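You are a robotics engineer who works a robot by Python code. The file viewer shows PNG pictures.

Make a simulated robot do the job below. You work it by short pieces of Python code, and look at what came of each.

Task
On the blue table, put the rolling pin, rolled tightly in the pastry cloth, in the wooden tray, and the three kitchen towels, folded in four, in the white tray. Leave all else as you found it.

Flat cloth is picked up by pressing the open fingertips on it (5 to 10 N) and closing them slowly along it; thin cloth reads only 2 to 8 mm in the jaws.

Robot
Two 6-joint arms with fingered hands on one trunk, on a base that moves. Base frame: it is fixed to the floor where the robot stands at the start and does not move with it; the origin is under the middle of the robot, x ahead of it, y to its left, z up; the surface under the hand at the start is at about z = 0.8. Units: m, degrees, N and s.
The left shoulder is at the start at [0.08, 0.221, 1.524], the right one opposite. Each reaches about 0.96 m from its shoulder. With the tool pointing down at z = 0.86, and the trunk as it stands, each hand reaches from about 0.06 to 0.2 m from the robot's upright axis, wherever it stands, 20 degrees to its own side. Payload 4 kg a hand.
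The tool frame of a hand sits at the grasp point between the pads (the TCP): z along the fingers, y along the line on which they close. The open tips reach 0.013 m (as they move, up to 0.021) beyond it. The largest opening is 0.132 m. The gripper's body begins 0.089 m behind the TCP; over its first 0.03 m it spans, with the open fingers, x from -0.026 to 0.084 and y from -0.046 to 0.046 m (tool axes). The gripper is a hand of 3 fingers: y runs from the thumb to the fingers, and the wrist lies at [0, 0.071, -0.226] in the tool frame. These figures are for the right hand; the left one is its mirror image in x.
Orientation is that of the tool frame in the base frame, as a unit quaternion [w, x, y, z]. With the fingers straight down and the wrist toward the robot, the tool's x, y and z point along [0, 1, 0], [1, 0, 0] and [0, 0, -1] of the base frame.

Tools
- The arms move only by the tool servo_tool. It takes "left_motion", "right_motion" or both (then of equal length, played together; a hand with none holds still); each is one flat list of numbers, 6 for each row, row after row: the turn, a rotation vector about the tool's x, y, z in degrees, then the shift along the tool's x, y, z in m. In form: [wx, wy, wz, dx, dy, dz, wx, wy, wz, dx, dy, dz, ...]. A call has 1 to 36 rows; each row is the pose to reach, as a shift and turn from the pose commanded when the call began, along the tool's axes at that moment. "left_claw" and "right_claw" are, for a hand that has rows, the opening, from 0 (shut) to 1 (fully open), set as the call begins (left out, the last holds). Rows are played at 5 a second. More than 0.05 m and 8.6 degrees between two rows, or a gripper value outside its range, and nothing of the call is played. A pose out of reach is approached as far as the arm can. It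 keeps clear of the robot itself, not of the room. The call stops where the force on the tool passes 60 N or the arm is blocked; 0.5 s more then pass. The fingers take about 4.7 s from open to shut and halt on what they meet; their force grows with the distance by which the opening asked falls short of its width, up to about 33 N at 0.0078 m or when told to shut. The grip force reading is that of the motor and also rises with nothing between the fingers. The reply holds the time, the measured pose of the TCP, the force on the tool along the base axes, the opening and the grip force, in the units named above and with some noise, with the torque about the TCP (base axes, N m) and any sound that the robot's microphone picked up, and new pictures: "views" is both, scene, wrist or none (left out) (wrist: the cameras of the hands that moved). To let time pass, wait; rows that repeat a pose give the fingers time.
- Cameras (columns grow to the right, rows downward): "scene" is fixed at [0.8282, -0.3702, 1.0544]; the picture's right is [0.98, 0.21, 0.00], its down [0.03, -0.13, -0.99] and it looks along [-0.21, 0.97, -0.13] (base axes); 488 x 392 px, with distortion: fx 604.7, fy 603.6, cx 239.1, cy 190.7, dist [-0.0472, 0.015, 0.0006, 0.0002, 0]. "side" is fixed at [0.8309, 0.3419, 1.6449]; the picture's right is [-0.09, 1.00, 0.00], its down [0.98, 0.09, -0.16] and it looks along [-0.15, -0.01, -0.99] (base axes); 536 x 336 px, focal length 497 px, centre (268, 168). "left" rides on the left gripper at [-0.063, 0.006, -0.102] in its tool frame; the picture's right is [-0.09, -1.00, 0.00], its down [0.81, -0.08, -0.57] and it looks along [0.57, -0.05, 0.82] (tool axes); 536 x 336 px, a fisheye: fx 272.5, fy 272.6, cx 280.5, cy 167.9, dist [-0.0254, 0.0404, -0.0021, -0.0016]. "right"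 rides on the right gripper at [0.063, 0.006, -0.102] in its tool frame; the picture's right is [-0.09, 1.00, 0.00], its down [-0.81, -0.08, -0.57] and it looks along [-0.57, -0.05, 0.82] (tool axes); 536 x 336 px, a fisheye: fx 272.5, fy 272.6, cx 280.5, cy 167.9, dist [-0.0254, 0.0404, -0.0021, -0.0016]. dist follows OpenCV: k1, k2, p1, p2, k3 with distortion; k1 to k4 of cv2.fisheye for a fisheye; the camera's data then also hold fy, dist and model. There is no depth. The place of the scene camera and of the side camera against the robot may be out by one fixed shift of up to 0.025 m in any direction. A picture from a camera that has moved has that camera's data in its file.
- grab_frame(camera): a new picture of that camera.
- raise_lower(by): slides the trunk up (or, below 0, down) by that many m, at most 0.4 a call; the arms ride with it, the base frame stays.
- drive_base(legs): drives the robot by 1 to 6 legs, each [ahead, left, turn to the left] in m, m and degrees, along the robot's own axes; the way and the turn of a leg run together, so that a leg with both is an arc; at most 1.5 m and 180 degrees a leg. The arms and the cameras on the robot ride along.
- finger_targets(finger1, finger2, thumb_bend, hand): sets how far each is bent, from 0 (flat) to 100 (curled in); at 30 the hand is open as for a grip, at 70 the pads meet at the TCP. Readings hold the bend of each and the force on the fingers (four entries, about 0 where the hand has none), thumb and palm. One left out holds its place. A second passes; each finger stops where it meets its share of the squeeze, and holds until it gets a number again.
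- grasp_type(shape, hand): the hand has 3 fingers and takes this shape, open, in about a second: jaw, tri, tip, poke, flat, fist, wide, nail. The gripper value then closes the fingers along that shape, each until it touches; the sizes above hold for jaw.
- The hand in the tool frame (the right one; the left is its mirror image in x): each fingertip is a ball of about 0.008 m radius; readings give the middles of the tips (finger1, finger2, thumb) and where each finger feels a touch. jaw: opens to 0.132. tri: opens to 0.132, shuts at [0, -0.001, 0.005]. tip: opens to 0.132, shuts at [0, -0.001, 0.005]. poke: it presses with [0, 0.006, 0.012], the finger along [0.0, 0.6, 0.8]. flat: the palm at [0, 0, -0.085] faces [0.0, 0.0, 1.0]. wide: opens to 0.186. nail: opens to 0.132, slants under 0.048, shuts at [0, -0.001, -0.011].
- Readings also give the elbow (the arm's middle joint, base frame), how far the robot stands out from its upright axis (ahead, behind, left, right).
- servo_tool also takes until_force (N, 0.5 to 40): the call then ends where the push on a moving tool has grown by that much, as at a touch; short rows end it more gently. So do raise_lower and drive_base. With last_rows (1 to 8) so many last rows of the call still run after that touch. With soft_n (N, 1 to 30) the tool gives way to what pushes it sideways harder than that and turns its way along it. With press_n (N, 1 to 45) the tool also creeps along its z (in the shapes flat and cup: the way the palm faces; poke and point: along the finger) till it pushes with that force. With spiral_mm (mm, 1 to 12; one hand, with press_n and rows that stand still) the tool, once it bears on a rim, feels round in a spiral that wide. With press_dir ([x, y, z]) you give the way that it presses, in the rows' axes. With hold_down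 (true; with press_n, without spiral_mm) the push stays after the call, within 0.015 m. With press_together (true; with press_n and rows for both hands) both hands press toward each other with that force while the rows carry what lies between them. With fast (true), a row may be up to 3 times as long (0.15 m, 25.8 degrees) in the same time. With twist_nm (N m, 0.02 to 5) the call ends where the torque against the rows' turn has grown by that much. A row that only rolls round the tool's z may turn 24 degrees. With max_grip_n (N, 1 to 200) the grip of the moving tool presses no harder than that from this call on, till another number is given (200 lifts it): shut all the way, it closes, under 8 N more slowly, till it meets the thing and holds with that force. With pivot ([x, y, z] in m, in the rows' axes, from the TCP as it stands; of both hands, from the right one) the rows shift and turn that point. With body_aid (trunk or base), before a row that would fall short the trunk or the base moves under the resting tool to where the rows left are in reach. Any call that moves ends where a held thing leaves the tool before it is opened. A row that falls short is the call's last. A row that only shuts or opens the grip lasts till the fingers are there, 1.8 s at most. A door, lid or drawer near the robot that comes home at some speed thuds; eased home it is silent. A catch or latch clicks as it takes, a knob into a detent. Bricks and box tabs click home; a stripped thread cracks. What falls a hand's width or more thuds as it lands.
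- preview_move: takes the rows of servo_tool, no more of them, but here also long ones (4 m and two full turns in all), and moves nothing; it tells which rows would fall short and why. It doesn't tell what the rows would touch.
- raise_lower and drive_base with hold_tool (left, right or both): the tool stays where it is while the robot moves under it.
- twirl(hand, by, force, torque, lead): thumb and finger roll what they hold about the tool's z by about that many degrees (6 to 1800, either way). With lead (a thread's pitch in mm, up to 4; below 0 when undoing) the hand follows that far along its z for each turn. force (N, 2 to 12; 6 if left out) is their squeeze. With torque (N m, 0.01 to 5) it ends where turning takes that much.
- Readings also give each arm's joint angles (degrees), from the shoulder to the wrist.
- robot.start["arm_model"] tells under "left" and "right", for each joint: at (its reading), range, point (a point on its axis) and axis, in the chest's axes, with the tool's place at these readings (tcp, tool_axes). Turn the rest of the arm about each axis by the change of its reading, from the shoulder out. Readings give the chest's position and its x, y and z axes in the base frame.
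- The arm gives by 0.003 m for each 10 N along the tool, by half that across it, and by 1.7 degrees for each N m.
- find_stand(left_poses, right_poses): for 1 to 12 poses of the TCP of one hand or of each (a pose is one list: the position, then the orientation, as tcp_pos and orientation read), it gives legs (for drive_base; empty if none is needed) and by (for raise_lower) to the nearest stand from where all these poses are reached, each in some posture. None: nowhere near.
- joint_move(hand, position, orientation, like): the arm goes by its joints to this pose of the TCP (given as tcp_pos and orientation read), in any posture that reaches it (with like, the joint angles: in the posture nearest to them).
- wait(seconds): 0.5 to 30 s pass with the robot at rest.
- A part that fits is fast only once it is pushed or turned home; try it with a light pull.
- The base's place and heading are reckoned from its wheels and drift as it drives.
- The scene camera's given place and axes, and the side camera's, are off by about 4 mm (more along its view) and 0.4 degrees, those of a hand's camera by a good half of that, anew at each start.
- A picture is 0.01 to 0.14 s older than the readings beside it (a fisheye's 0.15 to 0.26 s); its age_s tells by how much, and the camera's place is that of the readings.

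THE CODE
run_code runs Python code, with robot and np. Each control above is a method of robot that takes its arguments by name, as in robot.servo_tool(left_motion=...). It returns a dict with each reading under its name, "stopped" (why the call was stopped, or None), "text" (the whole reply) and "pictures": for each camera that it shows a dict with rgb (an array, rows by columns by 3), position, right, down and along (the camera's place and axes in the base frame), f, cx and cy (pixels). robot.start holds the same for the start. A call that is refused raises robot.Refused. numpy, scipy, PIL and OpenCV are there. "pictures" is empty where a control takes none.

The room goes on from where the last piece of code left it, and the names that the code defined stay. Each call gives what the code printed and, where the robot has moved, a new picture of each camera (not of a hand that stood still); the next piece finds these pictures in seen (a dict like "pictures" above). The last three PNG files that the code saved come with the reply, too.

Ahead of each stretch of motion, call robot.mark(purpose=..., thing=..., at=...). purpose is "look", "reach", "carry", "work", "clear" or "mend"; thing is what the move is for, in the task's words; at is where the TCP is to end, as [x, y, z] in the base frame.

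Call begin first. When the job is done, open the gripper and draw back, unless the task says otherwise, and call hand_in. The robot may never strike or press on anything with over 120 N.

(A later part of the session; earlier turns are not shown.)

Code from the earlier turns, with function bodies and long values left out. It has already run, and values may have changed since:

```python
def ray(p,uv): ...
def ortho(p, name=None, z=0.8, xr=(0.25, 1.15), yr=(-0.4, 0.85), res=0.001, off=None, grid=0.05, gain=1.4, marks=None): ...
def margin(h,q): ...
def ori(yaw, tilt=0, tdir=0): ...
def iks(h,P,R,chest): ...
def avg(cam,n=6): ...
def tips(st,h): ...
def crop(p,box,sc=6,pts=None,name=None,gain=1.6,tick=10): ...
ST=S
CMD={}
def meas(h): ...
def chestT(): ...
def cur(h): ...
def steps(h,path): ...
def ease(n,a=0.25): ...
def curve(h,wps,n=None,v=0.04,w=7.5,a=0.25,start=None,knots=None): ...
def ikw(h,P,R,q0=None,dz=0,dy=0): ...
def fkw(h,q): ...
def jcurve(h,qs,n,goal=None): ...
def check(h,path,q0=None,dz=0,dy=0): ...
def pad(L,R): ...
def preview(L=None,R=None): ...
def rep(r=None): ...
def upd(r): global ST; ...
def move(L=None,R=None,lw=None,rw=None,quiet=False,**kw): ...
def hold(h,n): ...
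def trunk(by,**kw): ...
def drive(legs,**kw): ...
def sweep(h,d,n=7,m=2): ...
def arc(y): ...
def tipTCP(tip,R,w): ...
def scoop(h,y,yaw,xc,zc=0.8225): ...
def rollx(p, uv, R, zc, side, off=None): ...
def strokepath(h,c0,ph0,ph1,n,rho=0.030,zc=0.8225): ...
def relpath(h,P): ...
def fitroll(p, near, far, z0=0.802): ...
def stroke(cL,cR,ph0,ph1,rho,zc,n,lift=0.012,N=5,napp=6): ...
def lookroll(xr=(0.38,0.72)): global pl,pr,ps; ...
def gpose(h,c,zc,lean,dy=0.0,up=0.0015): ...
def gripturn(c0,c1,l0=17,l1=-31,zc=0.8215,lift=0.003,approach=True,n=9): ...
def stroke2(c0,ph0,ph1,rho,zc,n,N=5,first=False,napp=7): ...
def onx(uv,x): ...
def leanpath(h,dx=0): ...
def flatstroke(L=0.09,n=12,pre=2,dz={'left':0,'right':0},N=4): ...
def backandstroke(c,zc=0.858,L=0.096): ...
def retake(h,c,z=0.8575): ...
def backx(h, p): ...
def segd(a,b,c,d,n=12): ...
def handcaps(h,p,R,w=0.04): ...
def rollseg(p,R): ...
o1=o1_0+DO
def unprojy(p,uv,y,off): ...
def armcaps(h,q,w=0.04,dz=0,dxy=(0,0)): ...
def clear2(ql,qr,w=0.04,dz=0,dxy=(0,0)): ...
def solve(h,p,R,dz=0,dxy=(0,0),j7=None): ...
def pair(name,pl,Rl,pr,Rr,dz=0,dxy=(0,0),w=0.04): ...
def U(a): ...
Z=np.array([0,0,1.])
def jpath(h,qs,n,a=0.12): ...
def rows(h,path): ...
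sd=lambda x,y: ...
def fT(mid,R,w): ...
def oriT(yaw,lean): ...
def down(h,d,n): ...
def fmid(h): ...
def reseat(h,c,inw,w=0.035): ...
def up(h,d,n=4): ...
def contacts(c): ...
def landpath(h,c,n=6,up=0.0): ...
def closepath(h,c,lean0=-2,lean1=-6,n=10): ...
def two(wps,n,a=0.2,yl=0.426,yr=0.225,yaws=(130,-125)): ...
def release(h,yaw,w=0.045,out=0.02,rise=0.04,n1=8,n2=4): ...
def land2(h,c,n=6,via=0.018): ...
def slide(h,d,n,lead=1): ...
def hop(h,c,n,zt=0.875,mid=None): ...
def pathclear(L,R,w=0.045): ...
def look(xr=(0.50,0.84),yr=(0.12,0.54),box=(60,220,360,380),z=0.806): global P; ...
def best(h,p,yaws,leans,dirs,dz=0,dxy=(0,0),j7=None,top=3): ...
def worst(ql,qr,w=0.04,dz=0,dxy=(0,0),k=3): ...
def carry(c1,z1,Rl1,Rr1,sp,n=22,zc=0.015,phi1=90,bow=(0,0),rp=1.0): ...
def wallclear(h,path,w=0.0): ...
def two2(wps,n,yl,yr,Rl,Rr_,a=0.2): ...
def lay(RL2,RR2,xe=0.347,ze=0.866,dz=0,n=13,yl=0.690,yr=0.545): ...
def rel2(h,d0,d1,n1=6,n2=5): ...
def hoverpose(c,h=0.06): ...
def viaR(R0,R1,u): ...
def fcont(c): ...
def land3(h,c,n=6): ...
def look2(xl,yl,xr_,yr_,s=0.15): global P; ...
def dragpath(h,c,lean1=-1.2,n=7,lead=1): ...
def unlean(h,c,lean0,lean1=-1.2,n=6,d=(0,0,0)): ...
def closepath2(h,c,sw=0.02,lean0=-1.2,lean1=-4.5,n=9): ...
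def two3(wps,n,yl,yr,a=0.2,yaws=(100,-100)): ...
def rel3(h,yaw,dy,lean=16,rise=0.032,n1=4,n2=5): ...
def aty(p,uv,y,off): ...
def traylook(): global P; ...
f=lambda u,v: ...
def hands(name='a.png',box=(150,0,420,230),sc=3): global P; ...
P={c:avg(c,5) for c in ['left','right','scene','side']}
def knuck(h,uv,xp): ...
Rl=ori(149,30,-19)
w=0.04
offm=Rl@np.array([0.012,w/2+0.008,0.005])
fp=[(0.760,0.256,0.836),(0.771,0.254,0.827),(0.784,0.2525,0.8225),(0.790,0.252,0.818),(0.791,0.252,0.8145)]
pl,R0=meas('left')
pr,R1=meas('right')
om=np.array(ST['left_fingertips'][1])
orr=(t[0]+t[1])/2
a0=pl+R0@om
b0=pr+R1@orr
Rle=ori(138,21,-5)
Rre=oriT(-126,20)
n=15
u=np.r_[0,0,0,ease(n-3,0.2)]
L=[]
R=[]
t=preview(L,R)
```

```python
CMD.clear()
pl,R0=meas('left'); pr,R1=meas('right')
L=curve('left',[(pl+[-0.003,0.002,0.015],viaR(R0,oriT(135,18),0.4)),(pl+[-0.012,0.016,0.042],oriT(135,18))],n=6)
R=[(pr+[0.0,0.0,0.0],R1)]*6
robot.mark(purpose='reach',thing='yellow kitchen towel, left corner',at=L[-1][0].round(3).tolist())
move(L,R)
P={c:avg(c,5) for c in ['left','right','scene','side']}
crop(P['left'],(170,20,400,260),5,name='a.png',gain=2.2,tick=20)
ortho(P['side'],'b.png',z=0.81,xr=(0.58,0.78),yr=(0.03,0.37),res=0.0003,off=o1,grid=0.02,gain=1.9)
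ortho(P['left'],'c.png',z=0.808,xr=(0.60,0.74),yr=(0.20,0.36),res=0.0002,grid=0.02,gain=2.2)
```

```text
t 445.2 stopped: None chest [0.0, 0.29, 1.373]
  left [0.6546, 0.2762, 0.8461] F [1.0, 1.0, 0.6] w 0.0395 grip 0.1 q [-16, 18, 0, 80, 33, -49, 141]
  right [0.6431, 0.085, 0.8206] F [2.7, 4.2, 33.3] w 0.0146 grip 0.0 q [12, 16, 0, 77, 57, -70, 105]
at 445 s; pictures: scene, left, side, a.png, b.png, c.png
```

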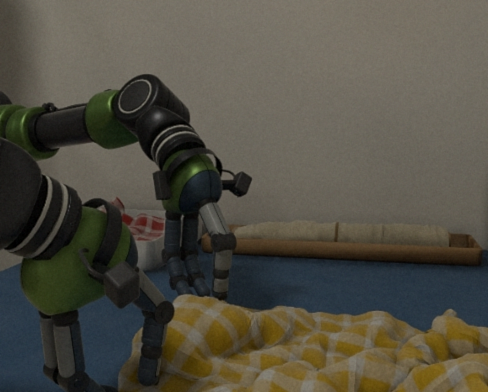

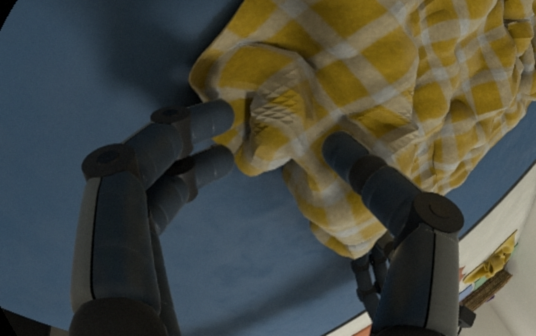

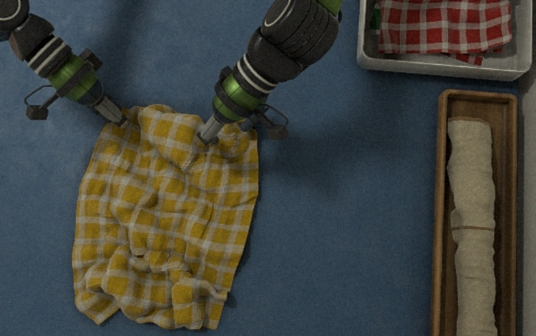

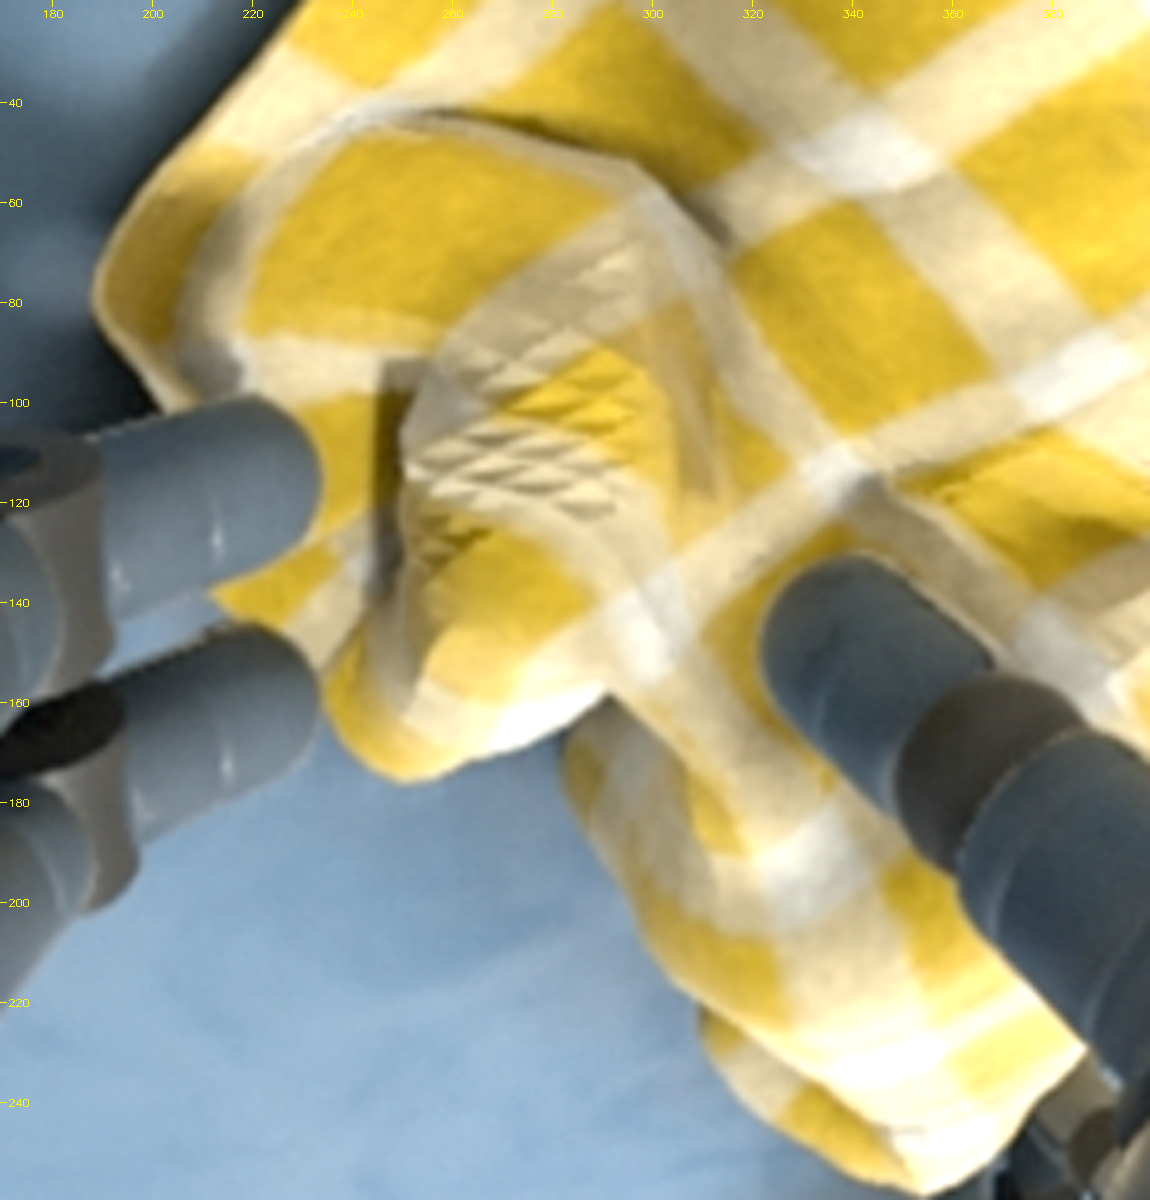

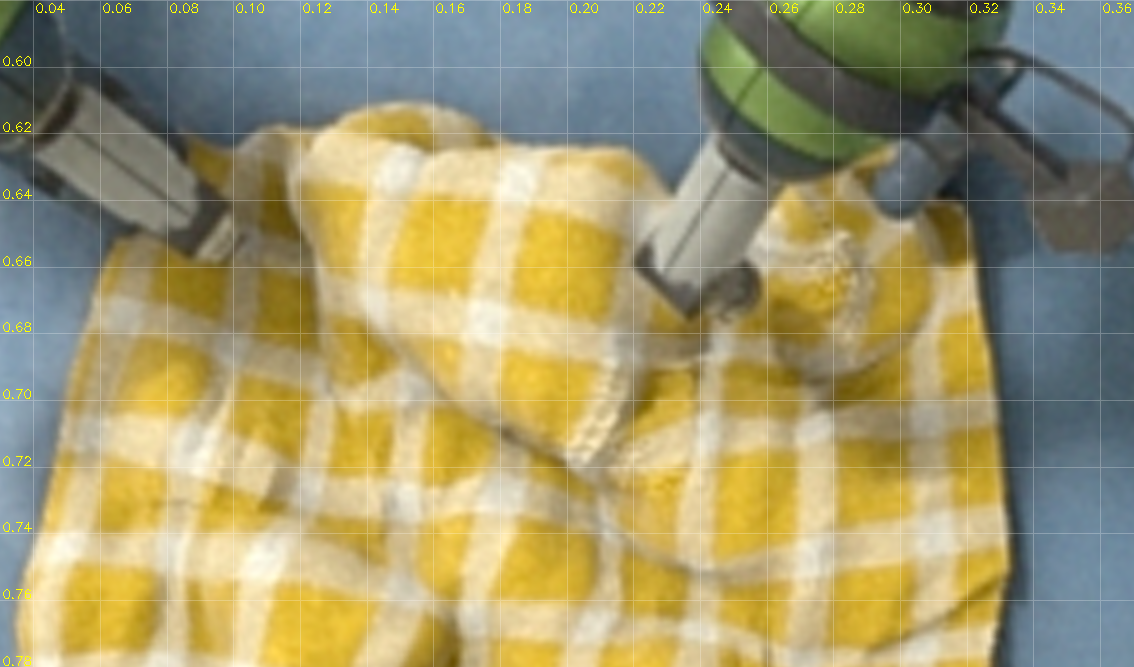

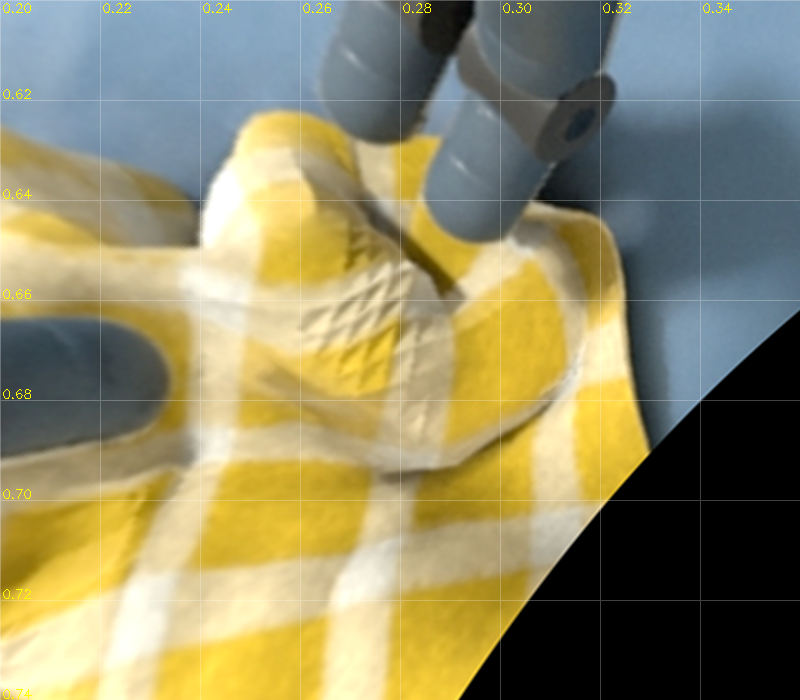

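```python
CMD.clear()
pl,R0=meas('left'); pr,R1=meas('right')
L=curve('left',[(pl+[-0.012,0.022,0.014],oriT(112,16))],n=5)
R=[(pr-R1[:,2]*0.010*min(1,(i+1)/3),R1) for i in range(5)]
move(L,R)
P={c:avg(c,5) for c in ['left','right','scene','side']}
crop(P['left'],(170,20,400,260),5,name='a.png',gain=2.2,tick=20)
ortho(P['side'],'b.png',z=0.81,xr=(0.58,0.78),yr=(0.03,0.37),res=0.0003,off=o1,grid=0.02,gain=1.9)
ortho(P['left'],'c.png',z=0.808,xr=(0.58,0.72),yr=(0.20,0.36),res=0.0002,grid=0.02,gain=2.2)
```

```text
t 447.6 stopped: None chest [0.002, 0.289, 1.373]
  left [0.6427, 0.2975, 0.8601] F [0.8, 1.6, 1.1] w 0.0395 grip 0.0 q [-10, 22, 0, 77, 49, -70, 117]
  right [0.6382, 0.0798, 0.8216] F [0.4, -1.5, 17.1] w 0.0161 grip 0.0 q [12, 16, 0, 79, 56, -72, 106]
at 448 s; pictures: scene, right, left, side, a.png, b.png, c.png
```

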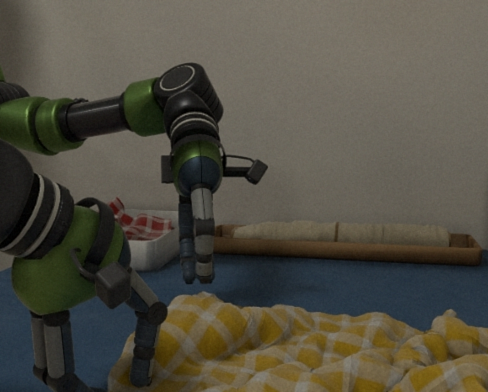

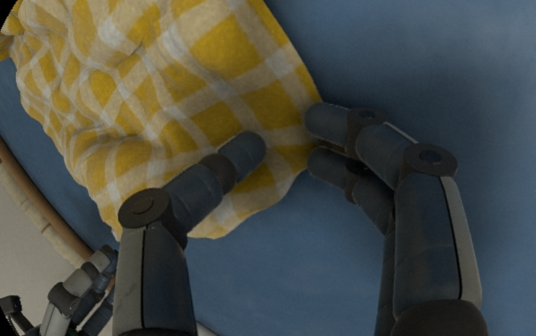

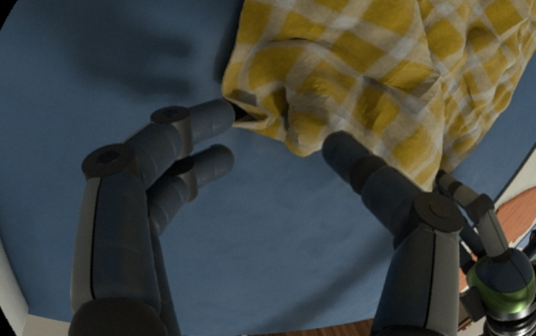

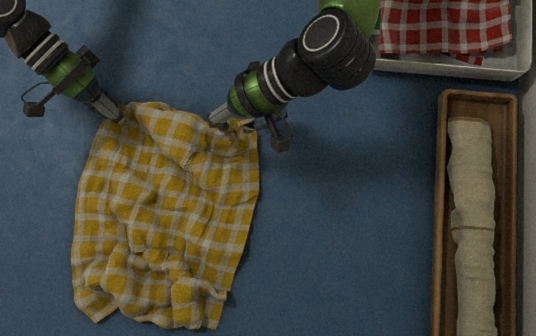

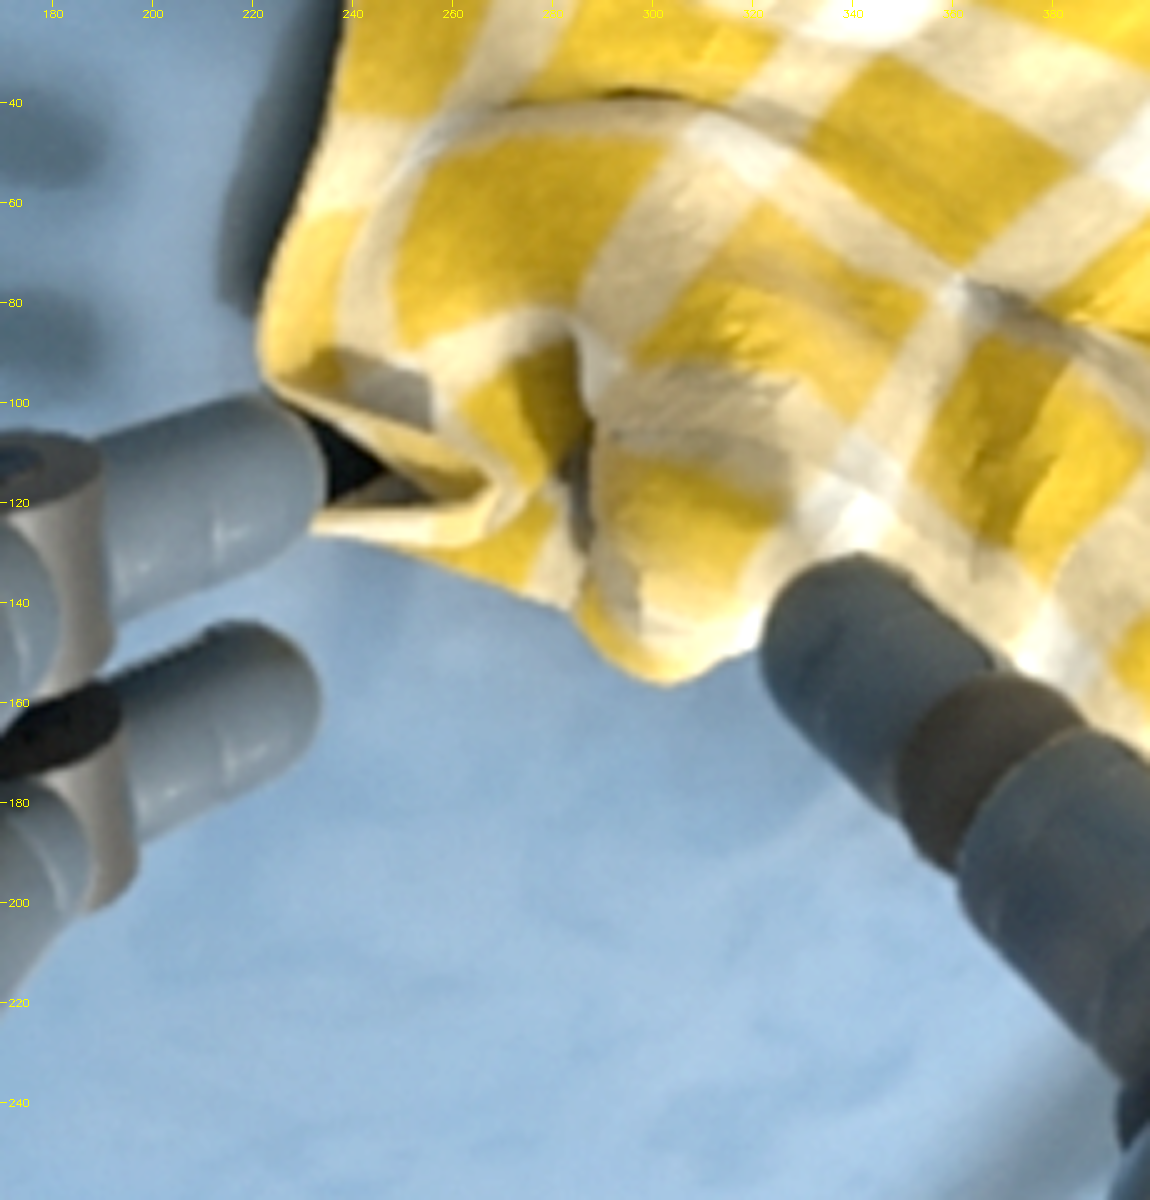

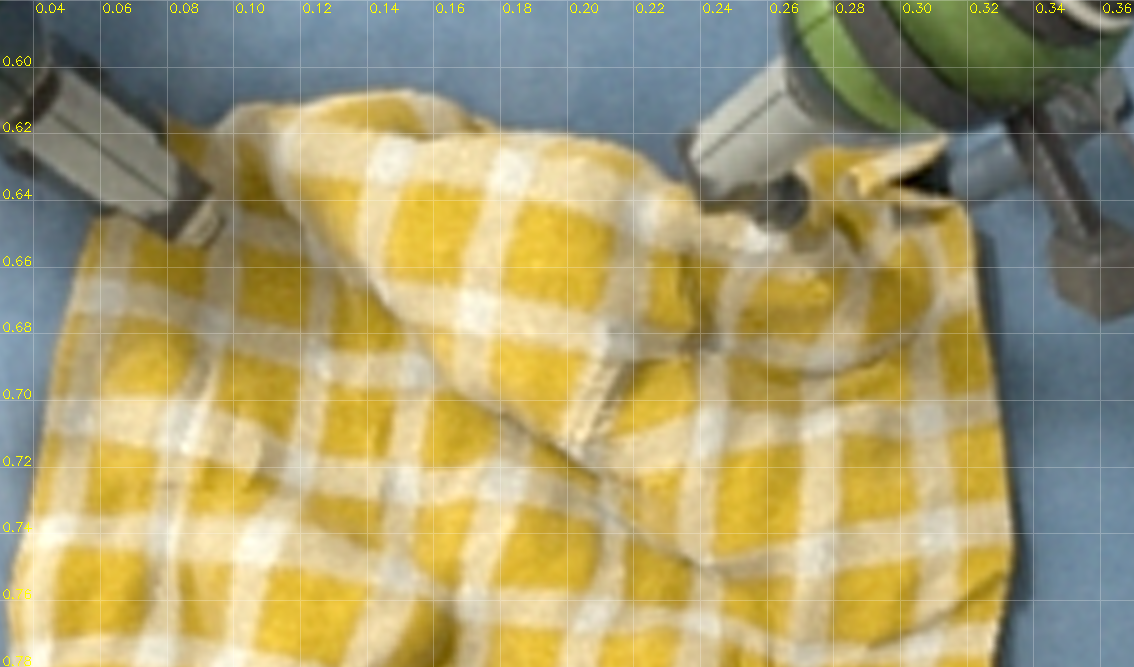

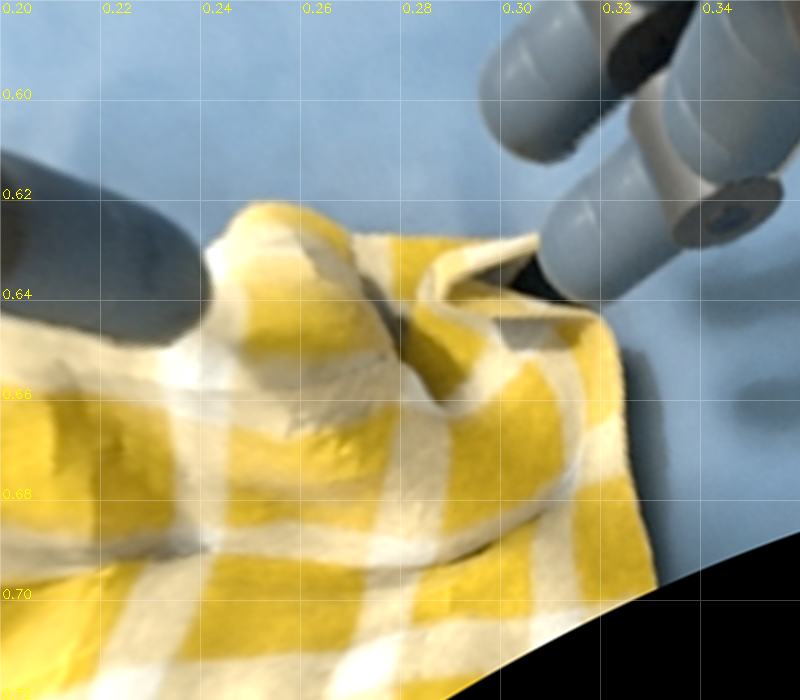

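```python
CMD.pop('left',None)
Rl=ori(138,17,-55); w=0.04
offp=Rl@np.array([-0.012,w/2+0.008,0.005]); offm=Rl@np.array([0.012,w/2+0.008,0.005]); offt=Rl@np.array([0,-w/2-0.008,0.004])
R0=cur('left')[1]
fp=[(0.620,0.300,0.832),(0.627,0.298,0.821),(0.6335,0.297,0.8115)]
L=curve('left',[(np.array(q)-offp,viaR(R0,Rl,u)) for q,u in zip(fp,(0.9,1,1))],n=9,knots=[0,0.55,0.78,1],a=0.15)
e=L[-1][0]; print((e+offp).round(4),(e+offm).round(4),(e+offt).round(4))
print(check('left',L),steps('left',L)); t=preview(L); assert t.startswith('every'),t
robot.mark(purpose='reach',thing='yellow kitchen towel, left corner',at=e.round(3).tolist())
move(L,None)
print(np.round(tips(ST,'left'),4))
hands(box=(130,20,400,260))
```

```text
[0.6335 0.297  0.8115] [0.6173 0.2794 0.8131] [0.6655 0.2529 0.8292]
err 0.0000 margin 27 q [-16, 18, 0, 76, 34, -47, 143] (np.float64(0.008561040079238108), np.float64(5.246330029684165))
t 449.9 stopped: None chest [0.002, 0.288, 1.373]
  left [0.6445, 0.2713, 0.8253] F [0.9, 0.7, 2.4] w 0.0395 grip 0.0 q [-16, 18, 0, 78, 33, -47, 144]
  right [0.6377, 0.0797, 0.8202] F [-0.9, -1.7, 15.4] w 0.015 grip 0.0 q [12, 16, 0, 79, 56, -72, 106]
[[0.6333 0.2969 0.8121]
 [0.6168 0.2793 0.8134]
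 [0.6665 0.2513 0.83  ]]
at 450 s; pictures: scene, left, side, a.png
```

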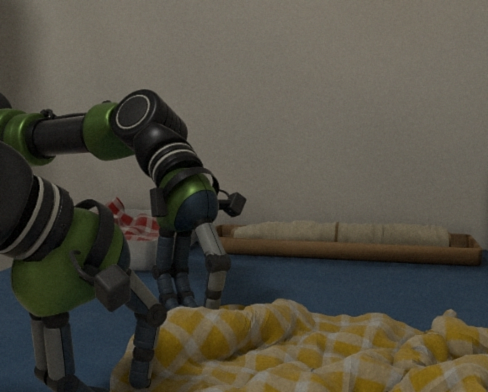

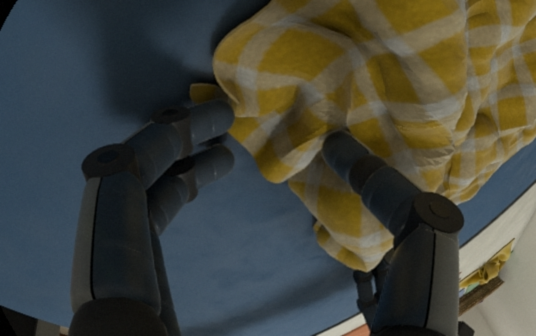

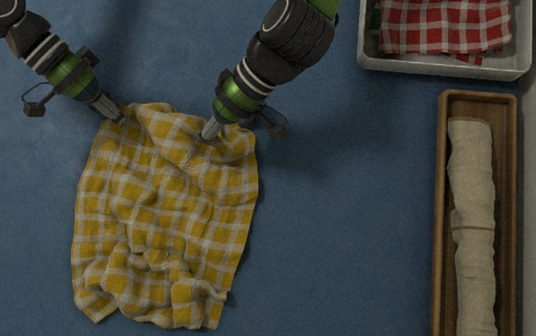

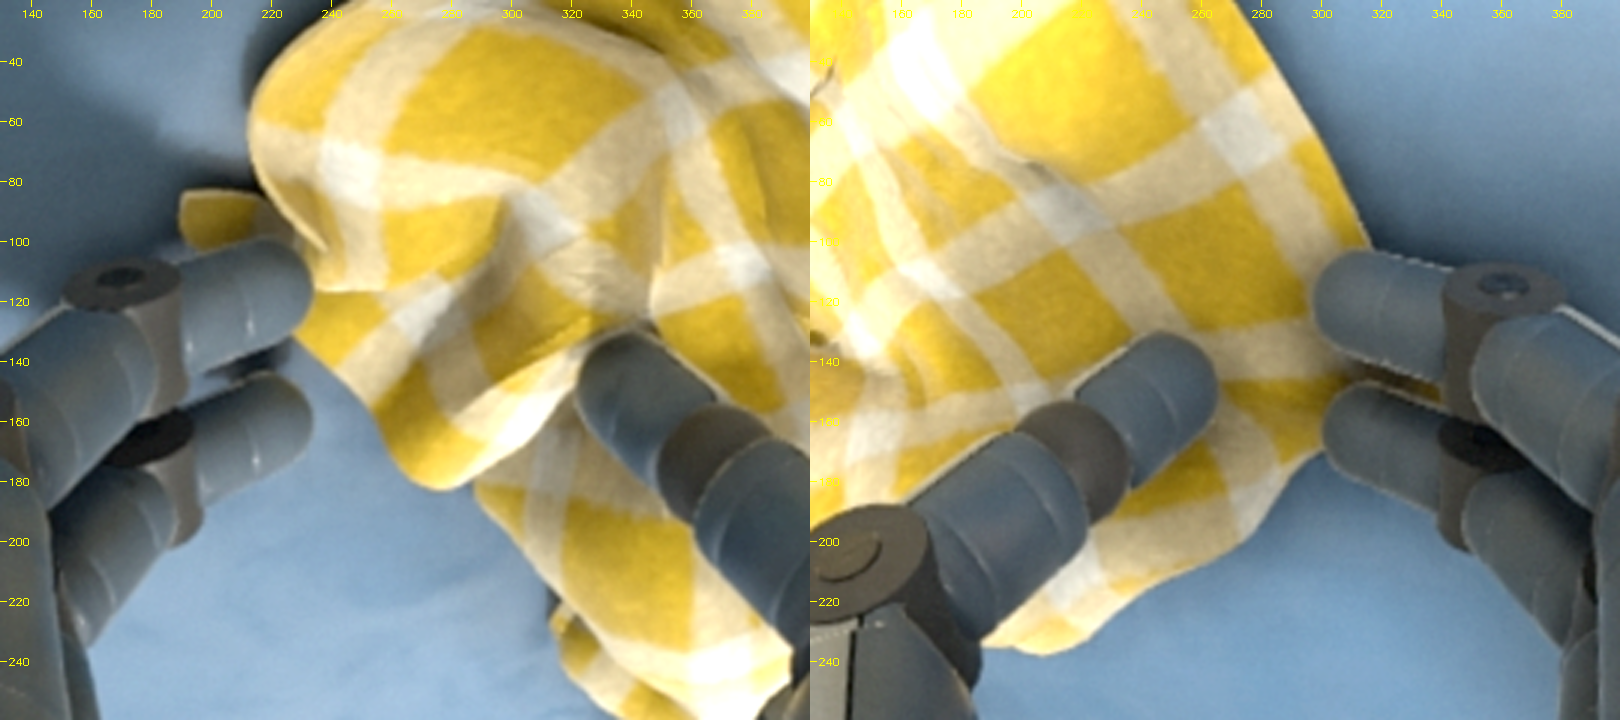

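```python
p,Rl=cur('left')
p1=p+[0.002,0,-0.002]
L=[(p1,Rl)]*3+[(p1+np.array([-0.030,0.044,0])*u,Rl) for u in ease(7,0.25)]
robot.mark(purpose='work',thing='yellow kitchen towel, draw the left corner out',at=L[-1][0].round(3).tolist())
move(L,None,press_n=6,press_dir=(Rl.T@-Z).tolist())
print(np.round(tips(ST,'left'),4),np.round(tips(ST,'right'),4))
look(xr=(0.54,0.84),yr=(0.0,0.42),box=(60,240,400,392))
```

```text
t 452.4 stopped: None chest [0.001, 0.288, 1.373]
  left [0.6179, 0.3152, 0.8232] F [2.4, -0.4, 7.2] w 0.0393 grip 0.1 q [-12, 12, 0, 85, 36, -51, 141]
  right [0.6378, 0.0798, 0.8204] F [-0.9, -1.6, 15.9] w 0.0146 grip 0.1 q [12, 16, 0, 78, 56, -72, 106]
[[0.6074 0.3404 0.8103]
 [0.5902 0.3232 0.8113]
 [0.6398 0.2953 0.828 ]] [[0.64   0.0625 0.8113]
 [0.6204 0.076  0.8099]
 [0.6475 0.0925 0.8218]]
at 452 s; pictures: scene, left, side, a.png, b.png, c.png
```

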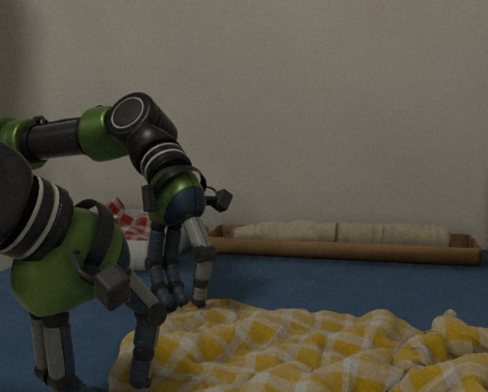

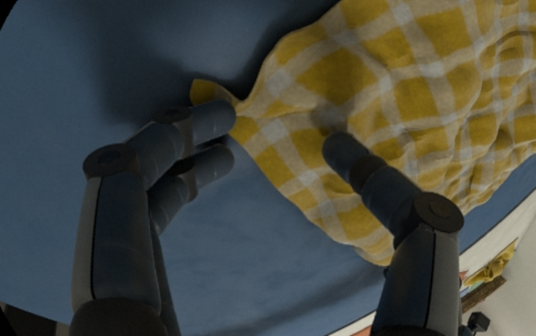

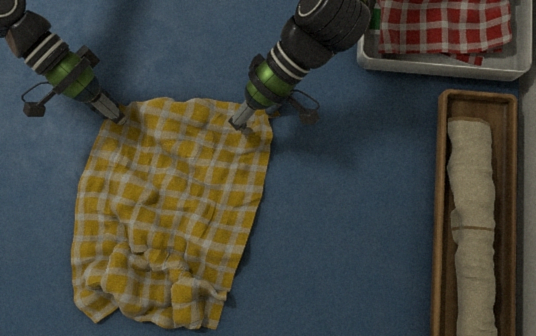

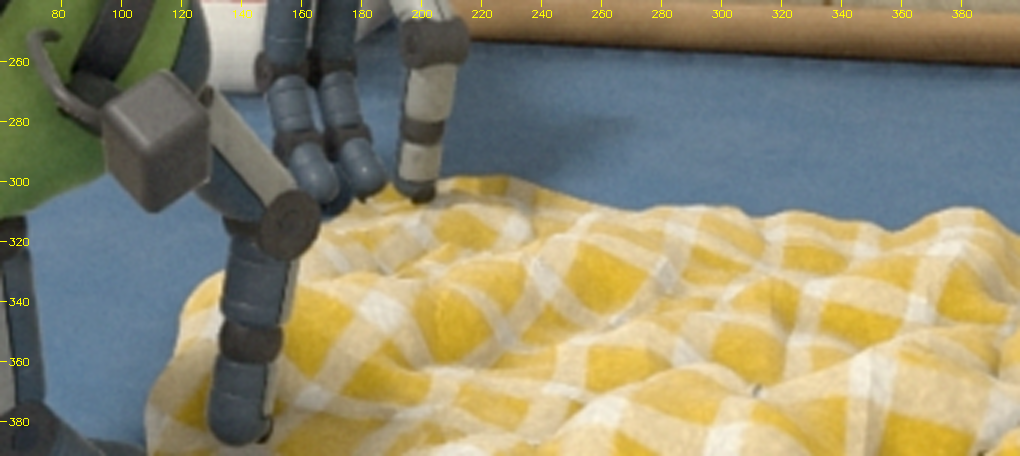

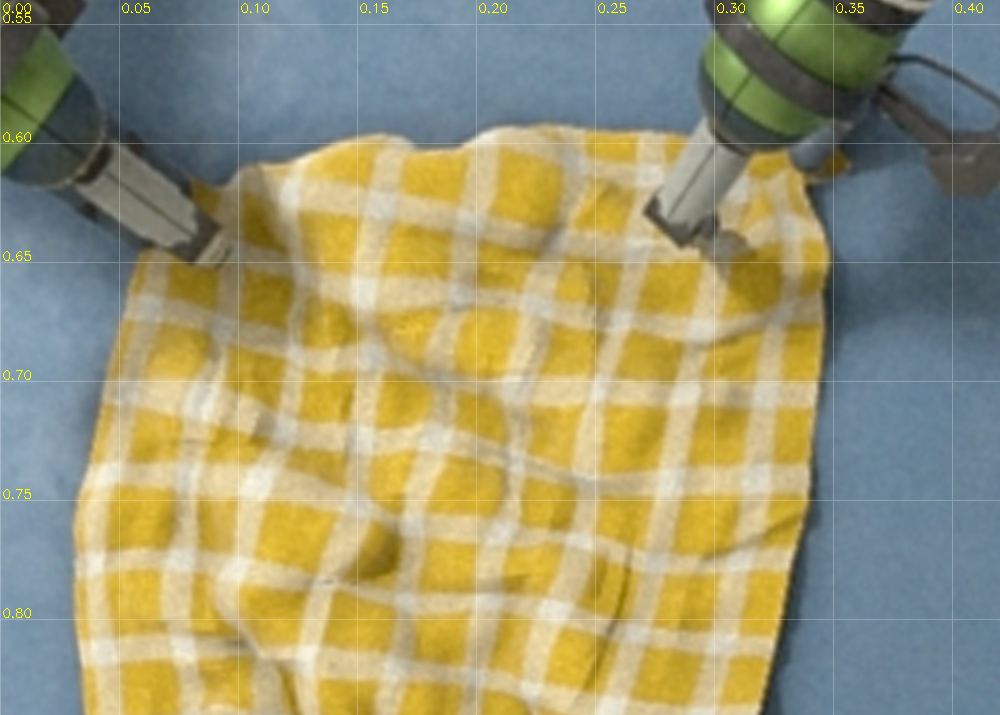

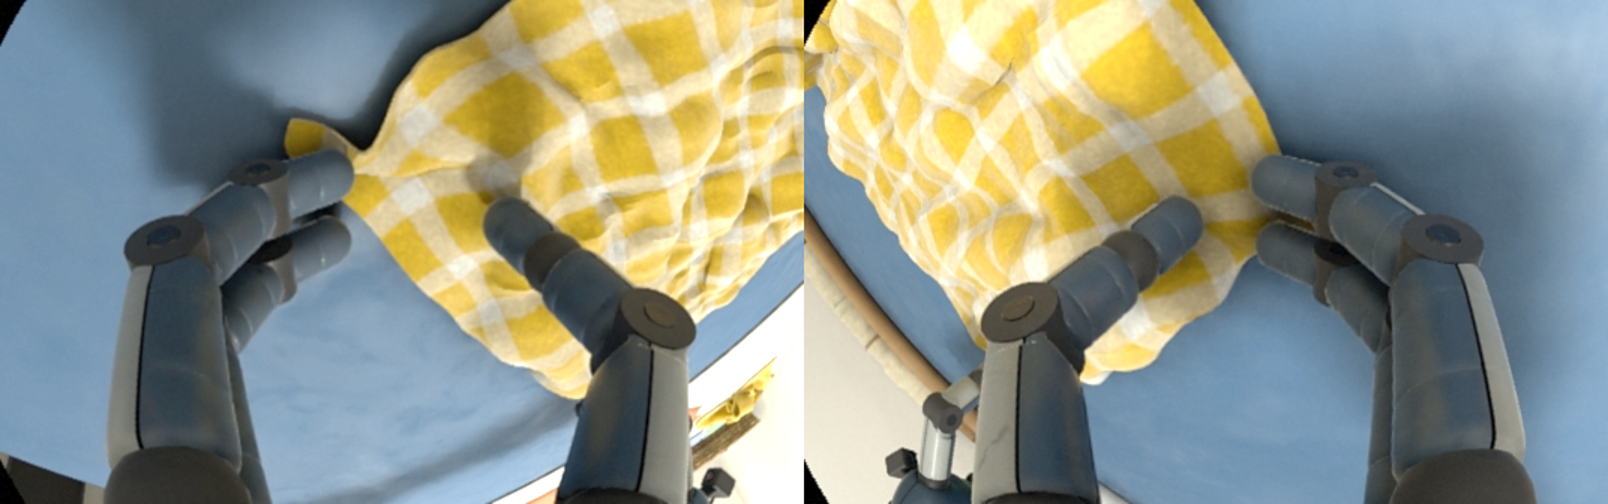

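```python
CMD.clear()
pl,R0=meas('left'); pr,R1=meas('right')
Rl=oriT(98,14); Rr=oriT(-98,14)
L=curve('left',[(pl+[0,0.001,0.016],viaR(R0,Rl,0.1)),(np.array([0.612,0.325,0.862]),Rl)],n=8)
R=curve('right',[(pr+[0,0.0,0.022],viaR(R1,Rr,0.1)),(np.array([0.624,0.085,0.868]),Rr)],n=8)
print(check('left',L),check('right',R),steps('left',L),steps('right',R)); t=preview(L,R); assert t.startswith('every'),t
robot.mark(purpose='reach',thing='yellow kitchen towel, both near corners',at=L[-1][0].round(3).tolist())
move(L,R,rw=0.04); CMD.clear()
C={'left':dict(mid=np.array([0.622,0.345,0.8105]),yaw=98,w=0.04,lean=14),'right':dict(mid=np.array([0.634,0.068,0.8105]),yaw=-98,w=0.04,lean=14)}
look2(0.55,0.25,0.56,0.01)
```

```text
err 0.0000 margin 31 q [-7, 22, 0, 77, 52, -84, 107] err 0.0001 margin 17 q [11, 26, 0, 74, 55, -98, 96] (np.float64(0.011439576128866709), np.float64(6.077009558281826)) (np.float64(0.013724394961034437), np.float64(4.571365943265661))
t 454.9 stopped: None chest [0.005, 0.288, 1.373]
  left [0.6117, 0.3255, 0.8589] F [0.7, 1.6, 1.2] w 0.0393 grip 0.0 q [-7, 21, 0, 79, 52, -84, 107]
  right [0.6237, 0.0854, 0.8607] F [0.1, -0.3, 0.4] w 0.0403 grip 0.0 q [11, 24, 0, 74, 55, -98, 96]
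at 455 s; pictures: scene, right, left, side, a.png, b.png, c.png
```

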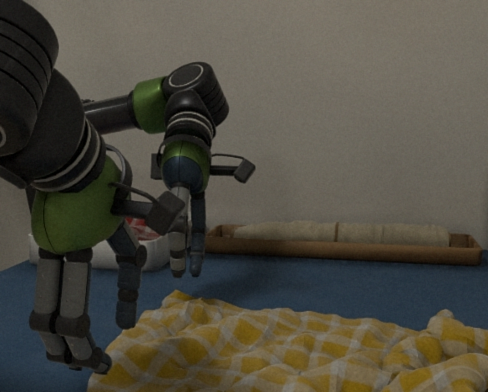

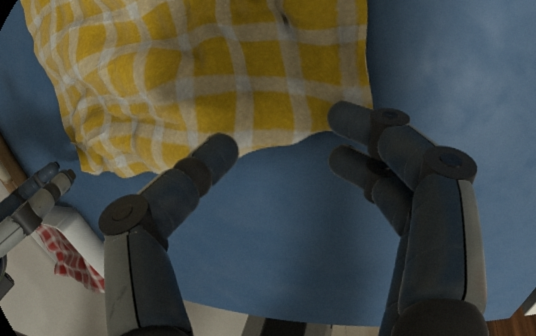

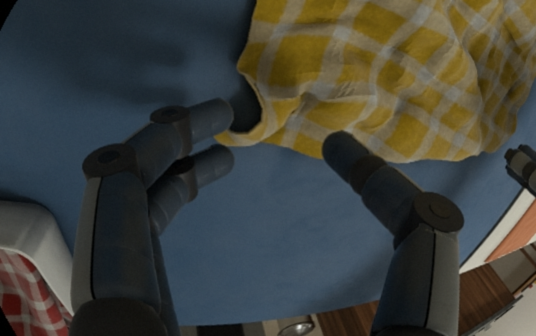

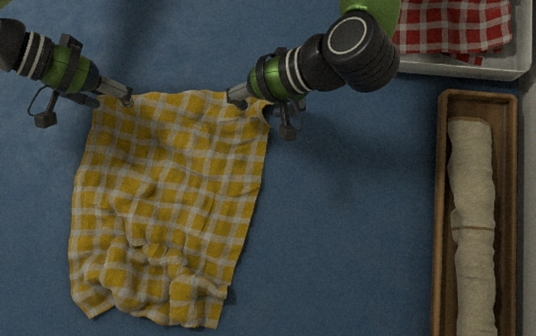

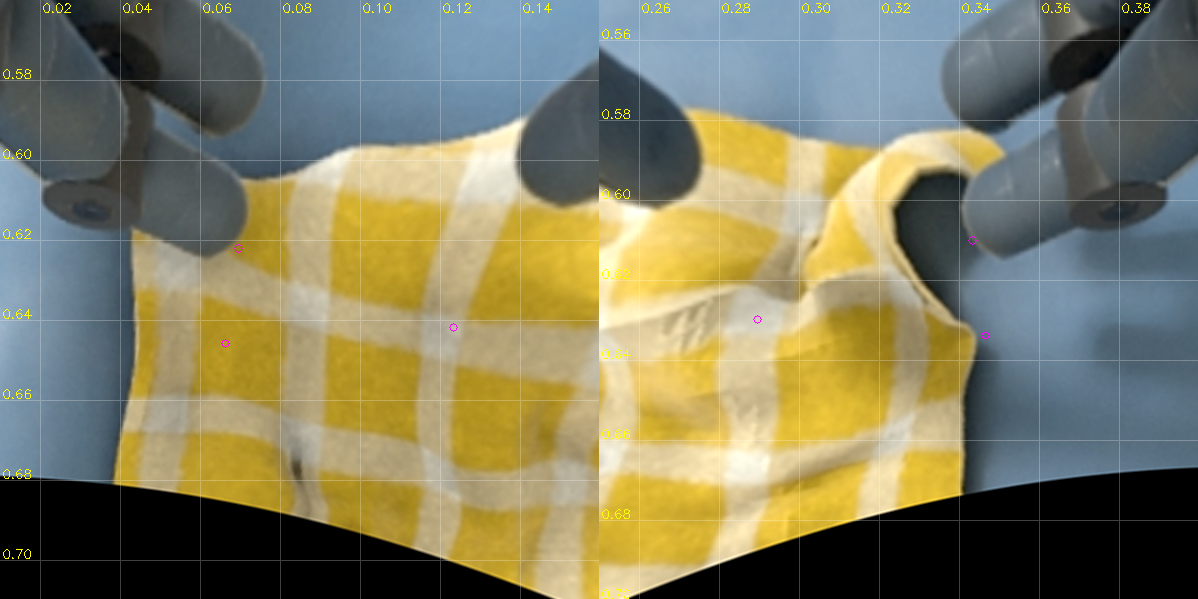

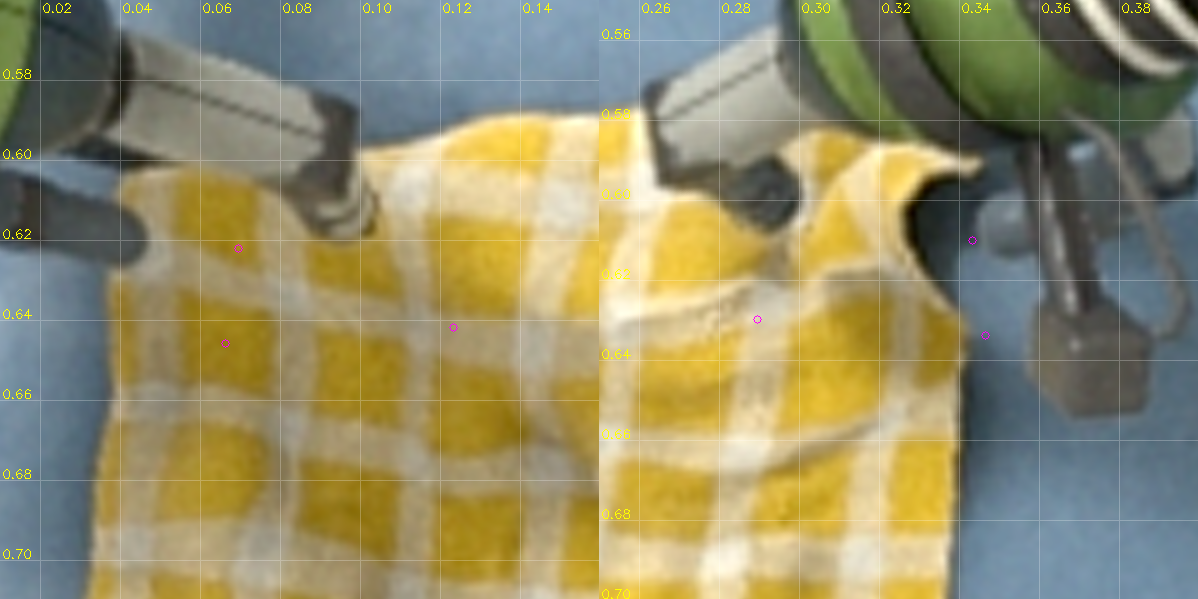

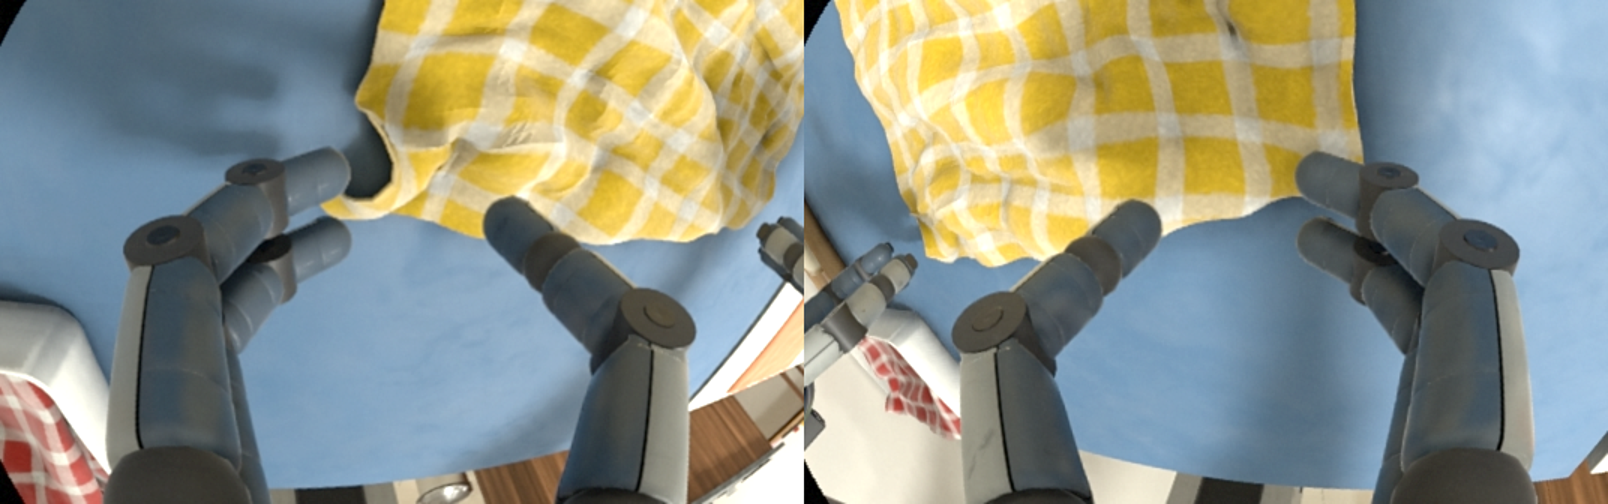

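```python
w=0.04
Rl=ori(96,26,-27); offn=Rl@np.array([0.012,w/2+0.008,0.005]); offf=Rl@np.array([-0.012,w/2+0.008,0.005]); offt=Rl@np.array([0,-w/2-0.008,0.004])
R0=cur('left')[1]
fp=[(0.584,0.333,0.834),(0.590,0.333,0.822),(0.597,0.3355,0.8115)]
L=curve('left',[(np.array(q)-offn,viaR(R0,Rl,u)) for q,u in zip(fp,(0.85,1,1))],n=9,knots=[0,0.55,0.78,1],a=0.15)
e=L[-1][0]; print((e+offn).round(4),(e+offf).round(4),(e+offt).round(4))
C['right']=dict(mid=np.array([0.625,0.0495,0.8112]),yaw=-93,w=0.04,lean=12)
R=land2('right',C['right'],9,0.016)
print(check('left',L),check('right',R),steps('left',L)); t=preview(L,R); assert t.startswith('every'),t
move(L,R)
print(np.round(tips(ST,'left'),4),np.round(tips(ST,'right'),4))
hands(box=(140,20,420,260))
```

```text
[0.597  0.3355 0.8115] [0.6191 0.3389 0.8203] [0.6107 0.2831 0.8302]
err 0.0001 margin 32 q [-11, 10, 0, 87, 50, -66, 90] err 0.0001 margin 16 q [11, 28, 0, 63, 52, -97, 86] (np.float64(0.008419449262494957), np.float64(4.194483134177928))
t 457.3 stopped: None chest [0.004, 0.288, 1.373]
  left [0.6064, 0.3113, 0.8274] F [0.7, 0.4, 1.7] w 0.0393 grip 0.1 q [-11, 9, 0, 88, 49, -66, 91]
  right [0.6262, 0.076, 0.8219] F [0.7, -0.6, 2.0] w 0.0401 grip 0.0 q [11, 27, 0, 65, 52, -98, 86]
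[[0.6179 0.3395 0.8193]
 [0.5958 0.3363 0.812 ]
 [0.6093 0.2816 0.8309]] [[0.6364 0.0496 0.8112]
 [0.6136 0.05   0.8109]
 [0.6275 0.1047 0.8235]]
at 457 s; pictures: scene, right, left, side, a.png
```

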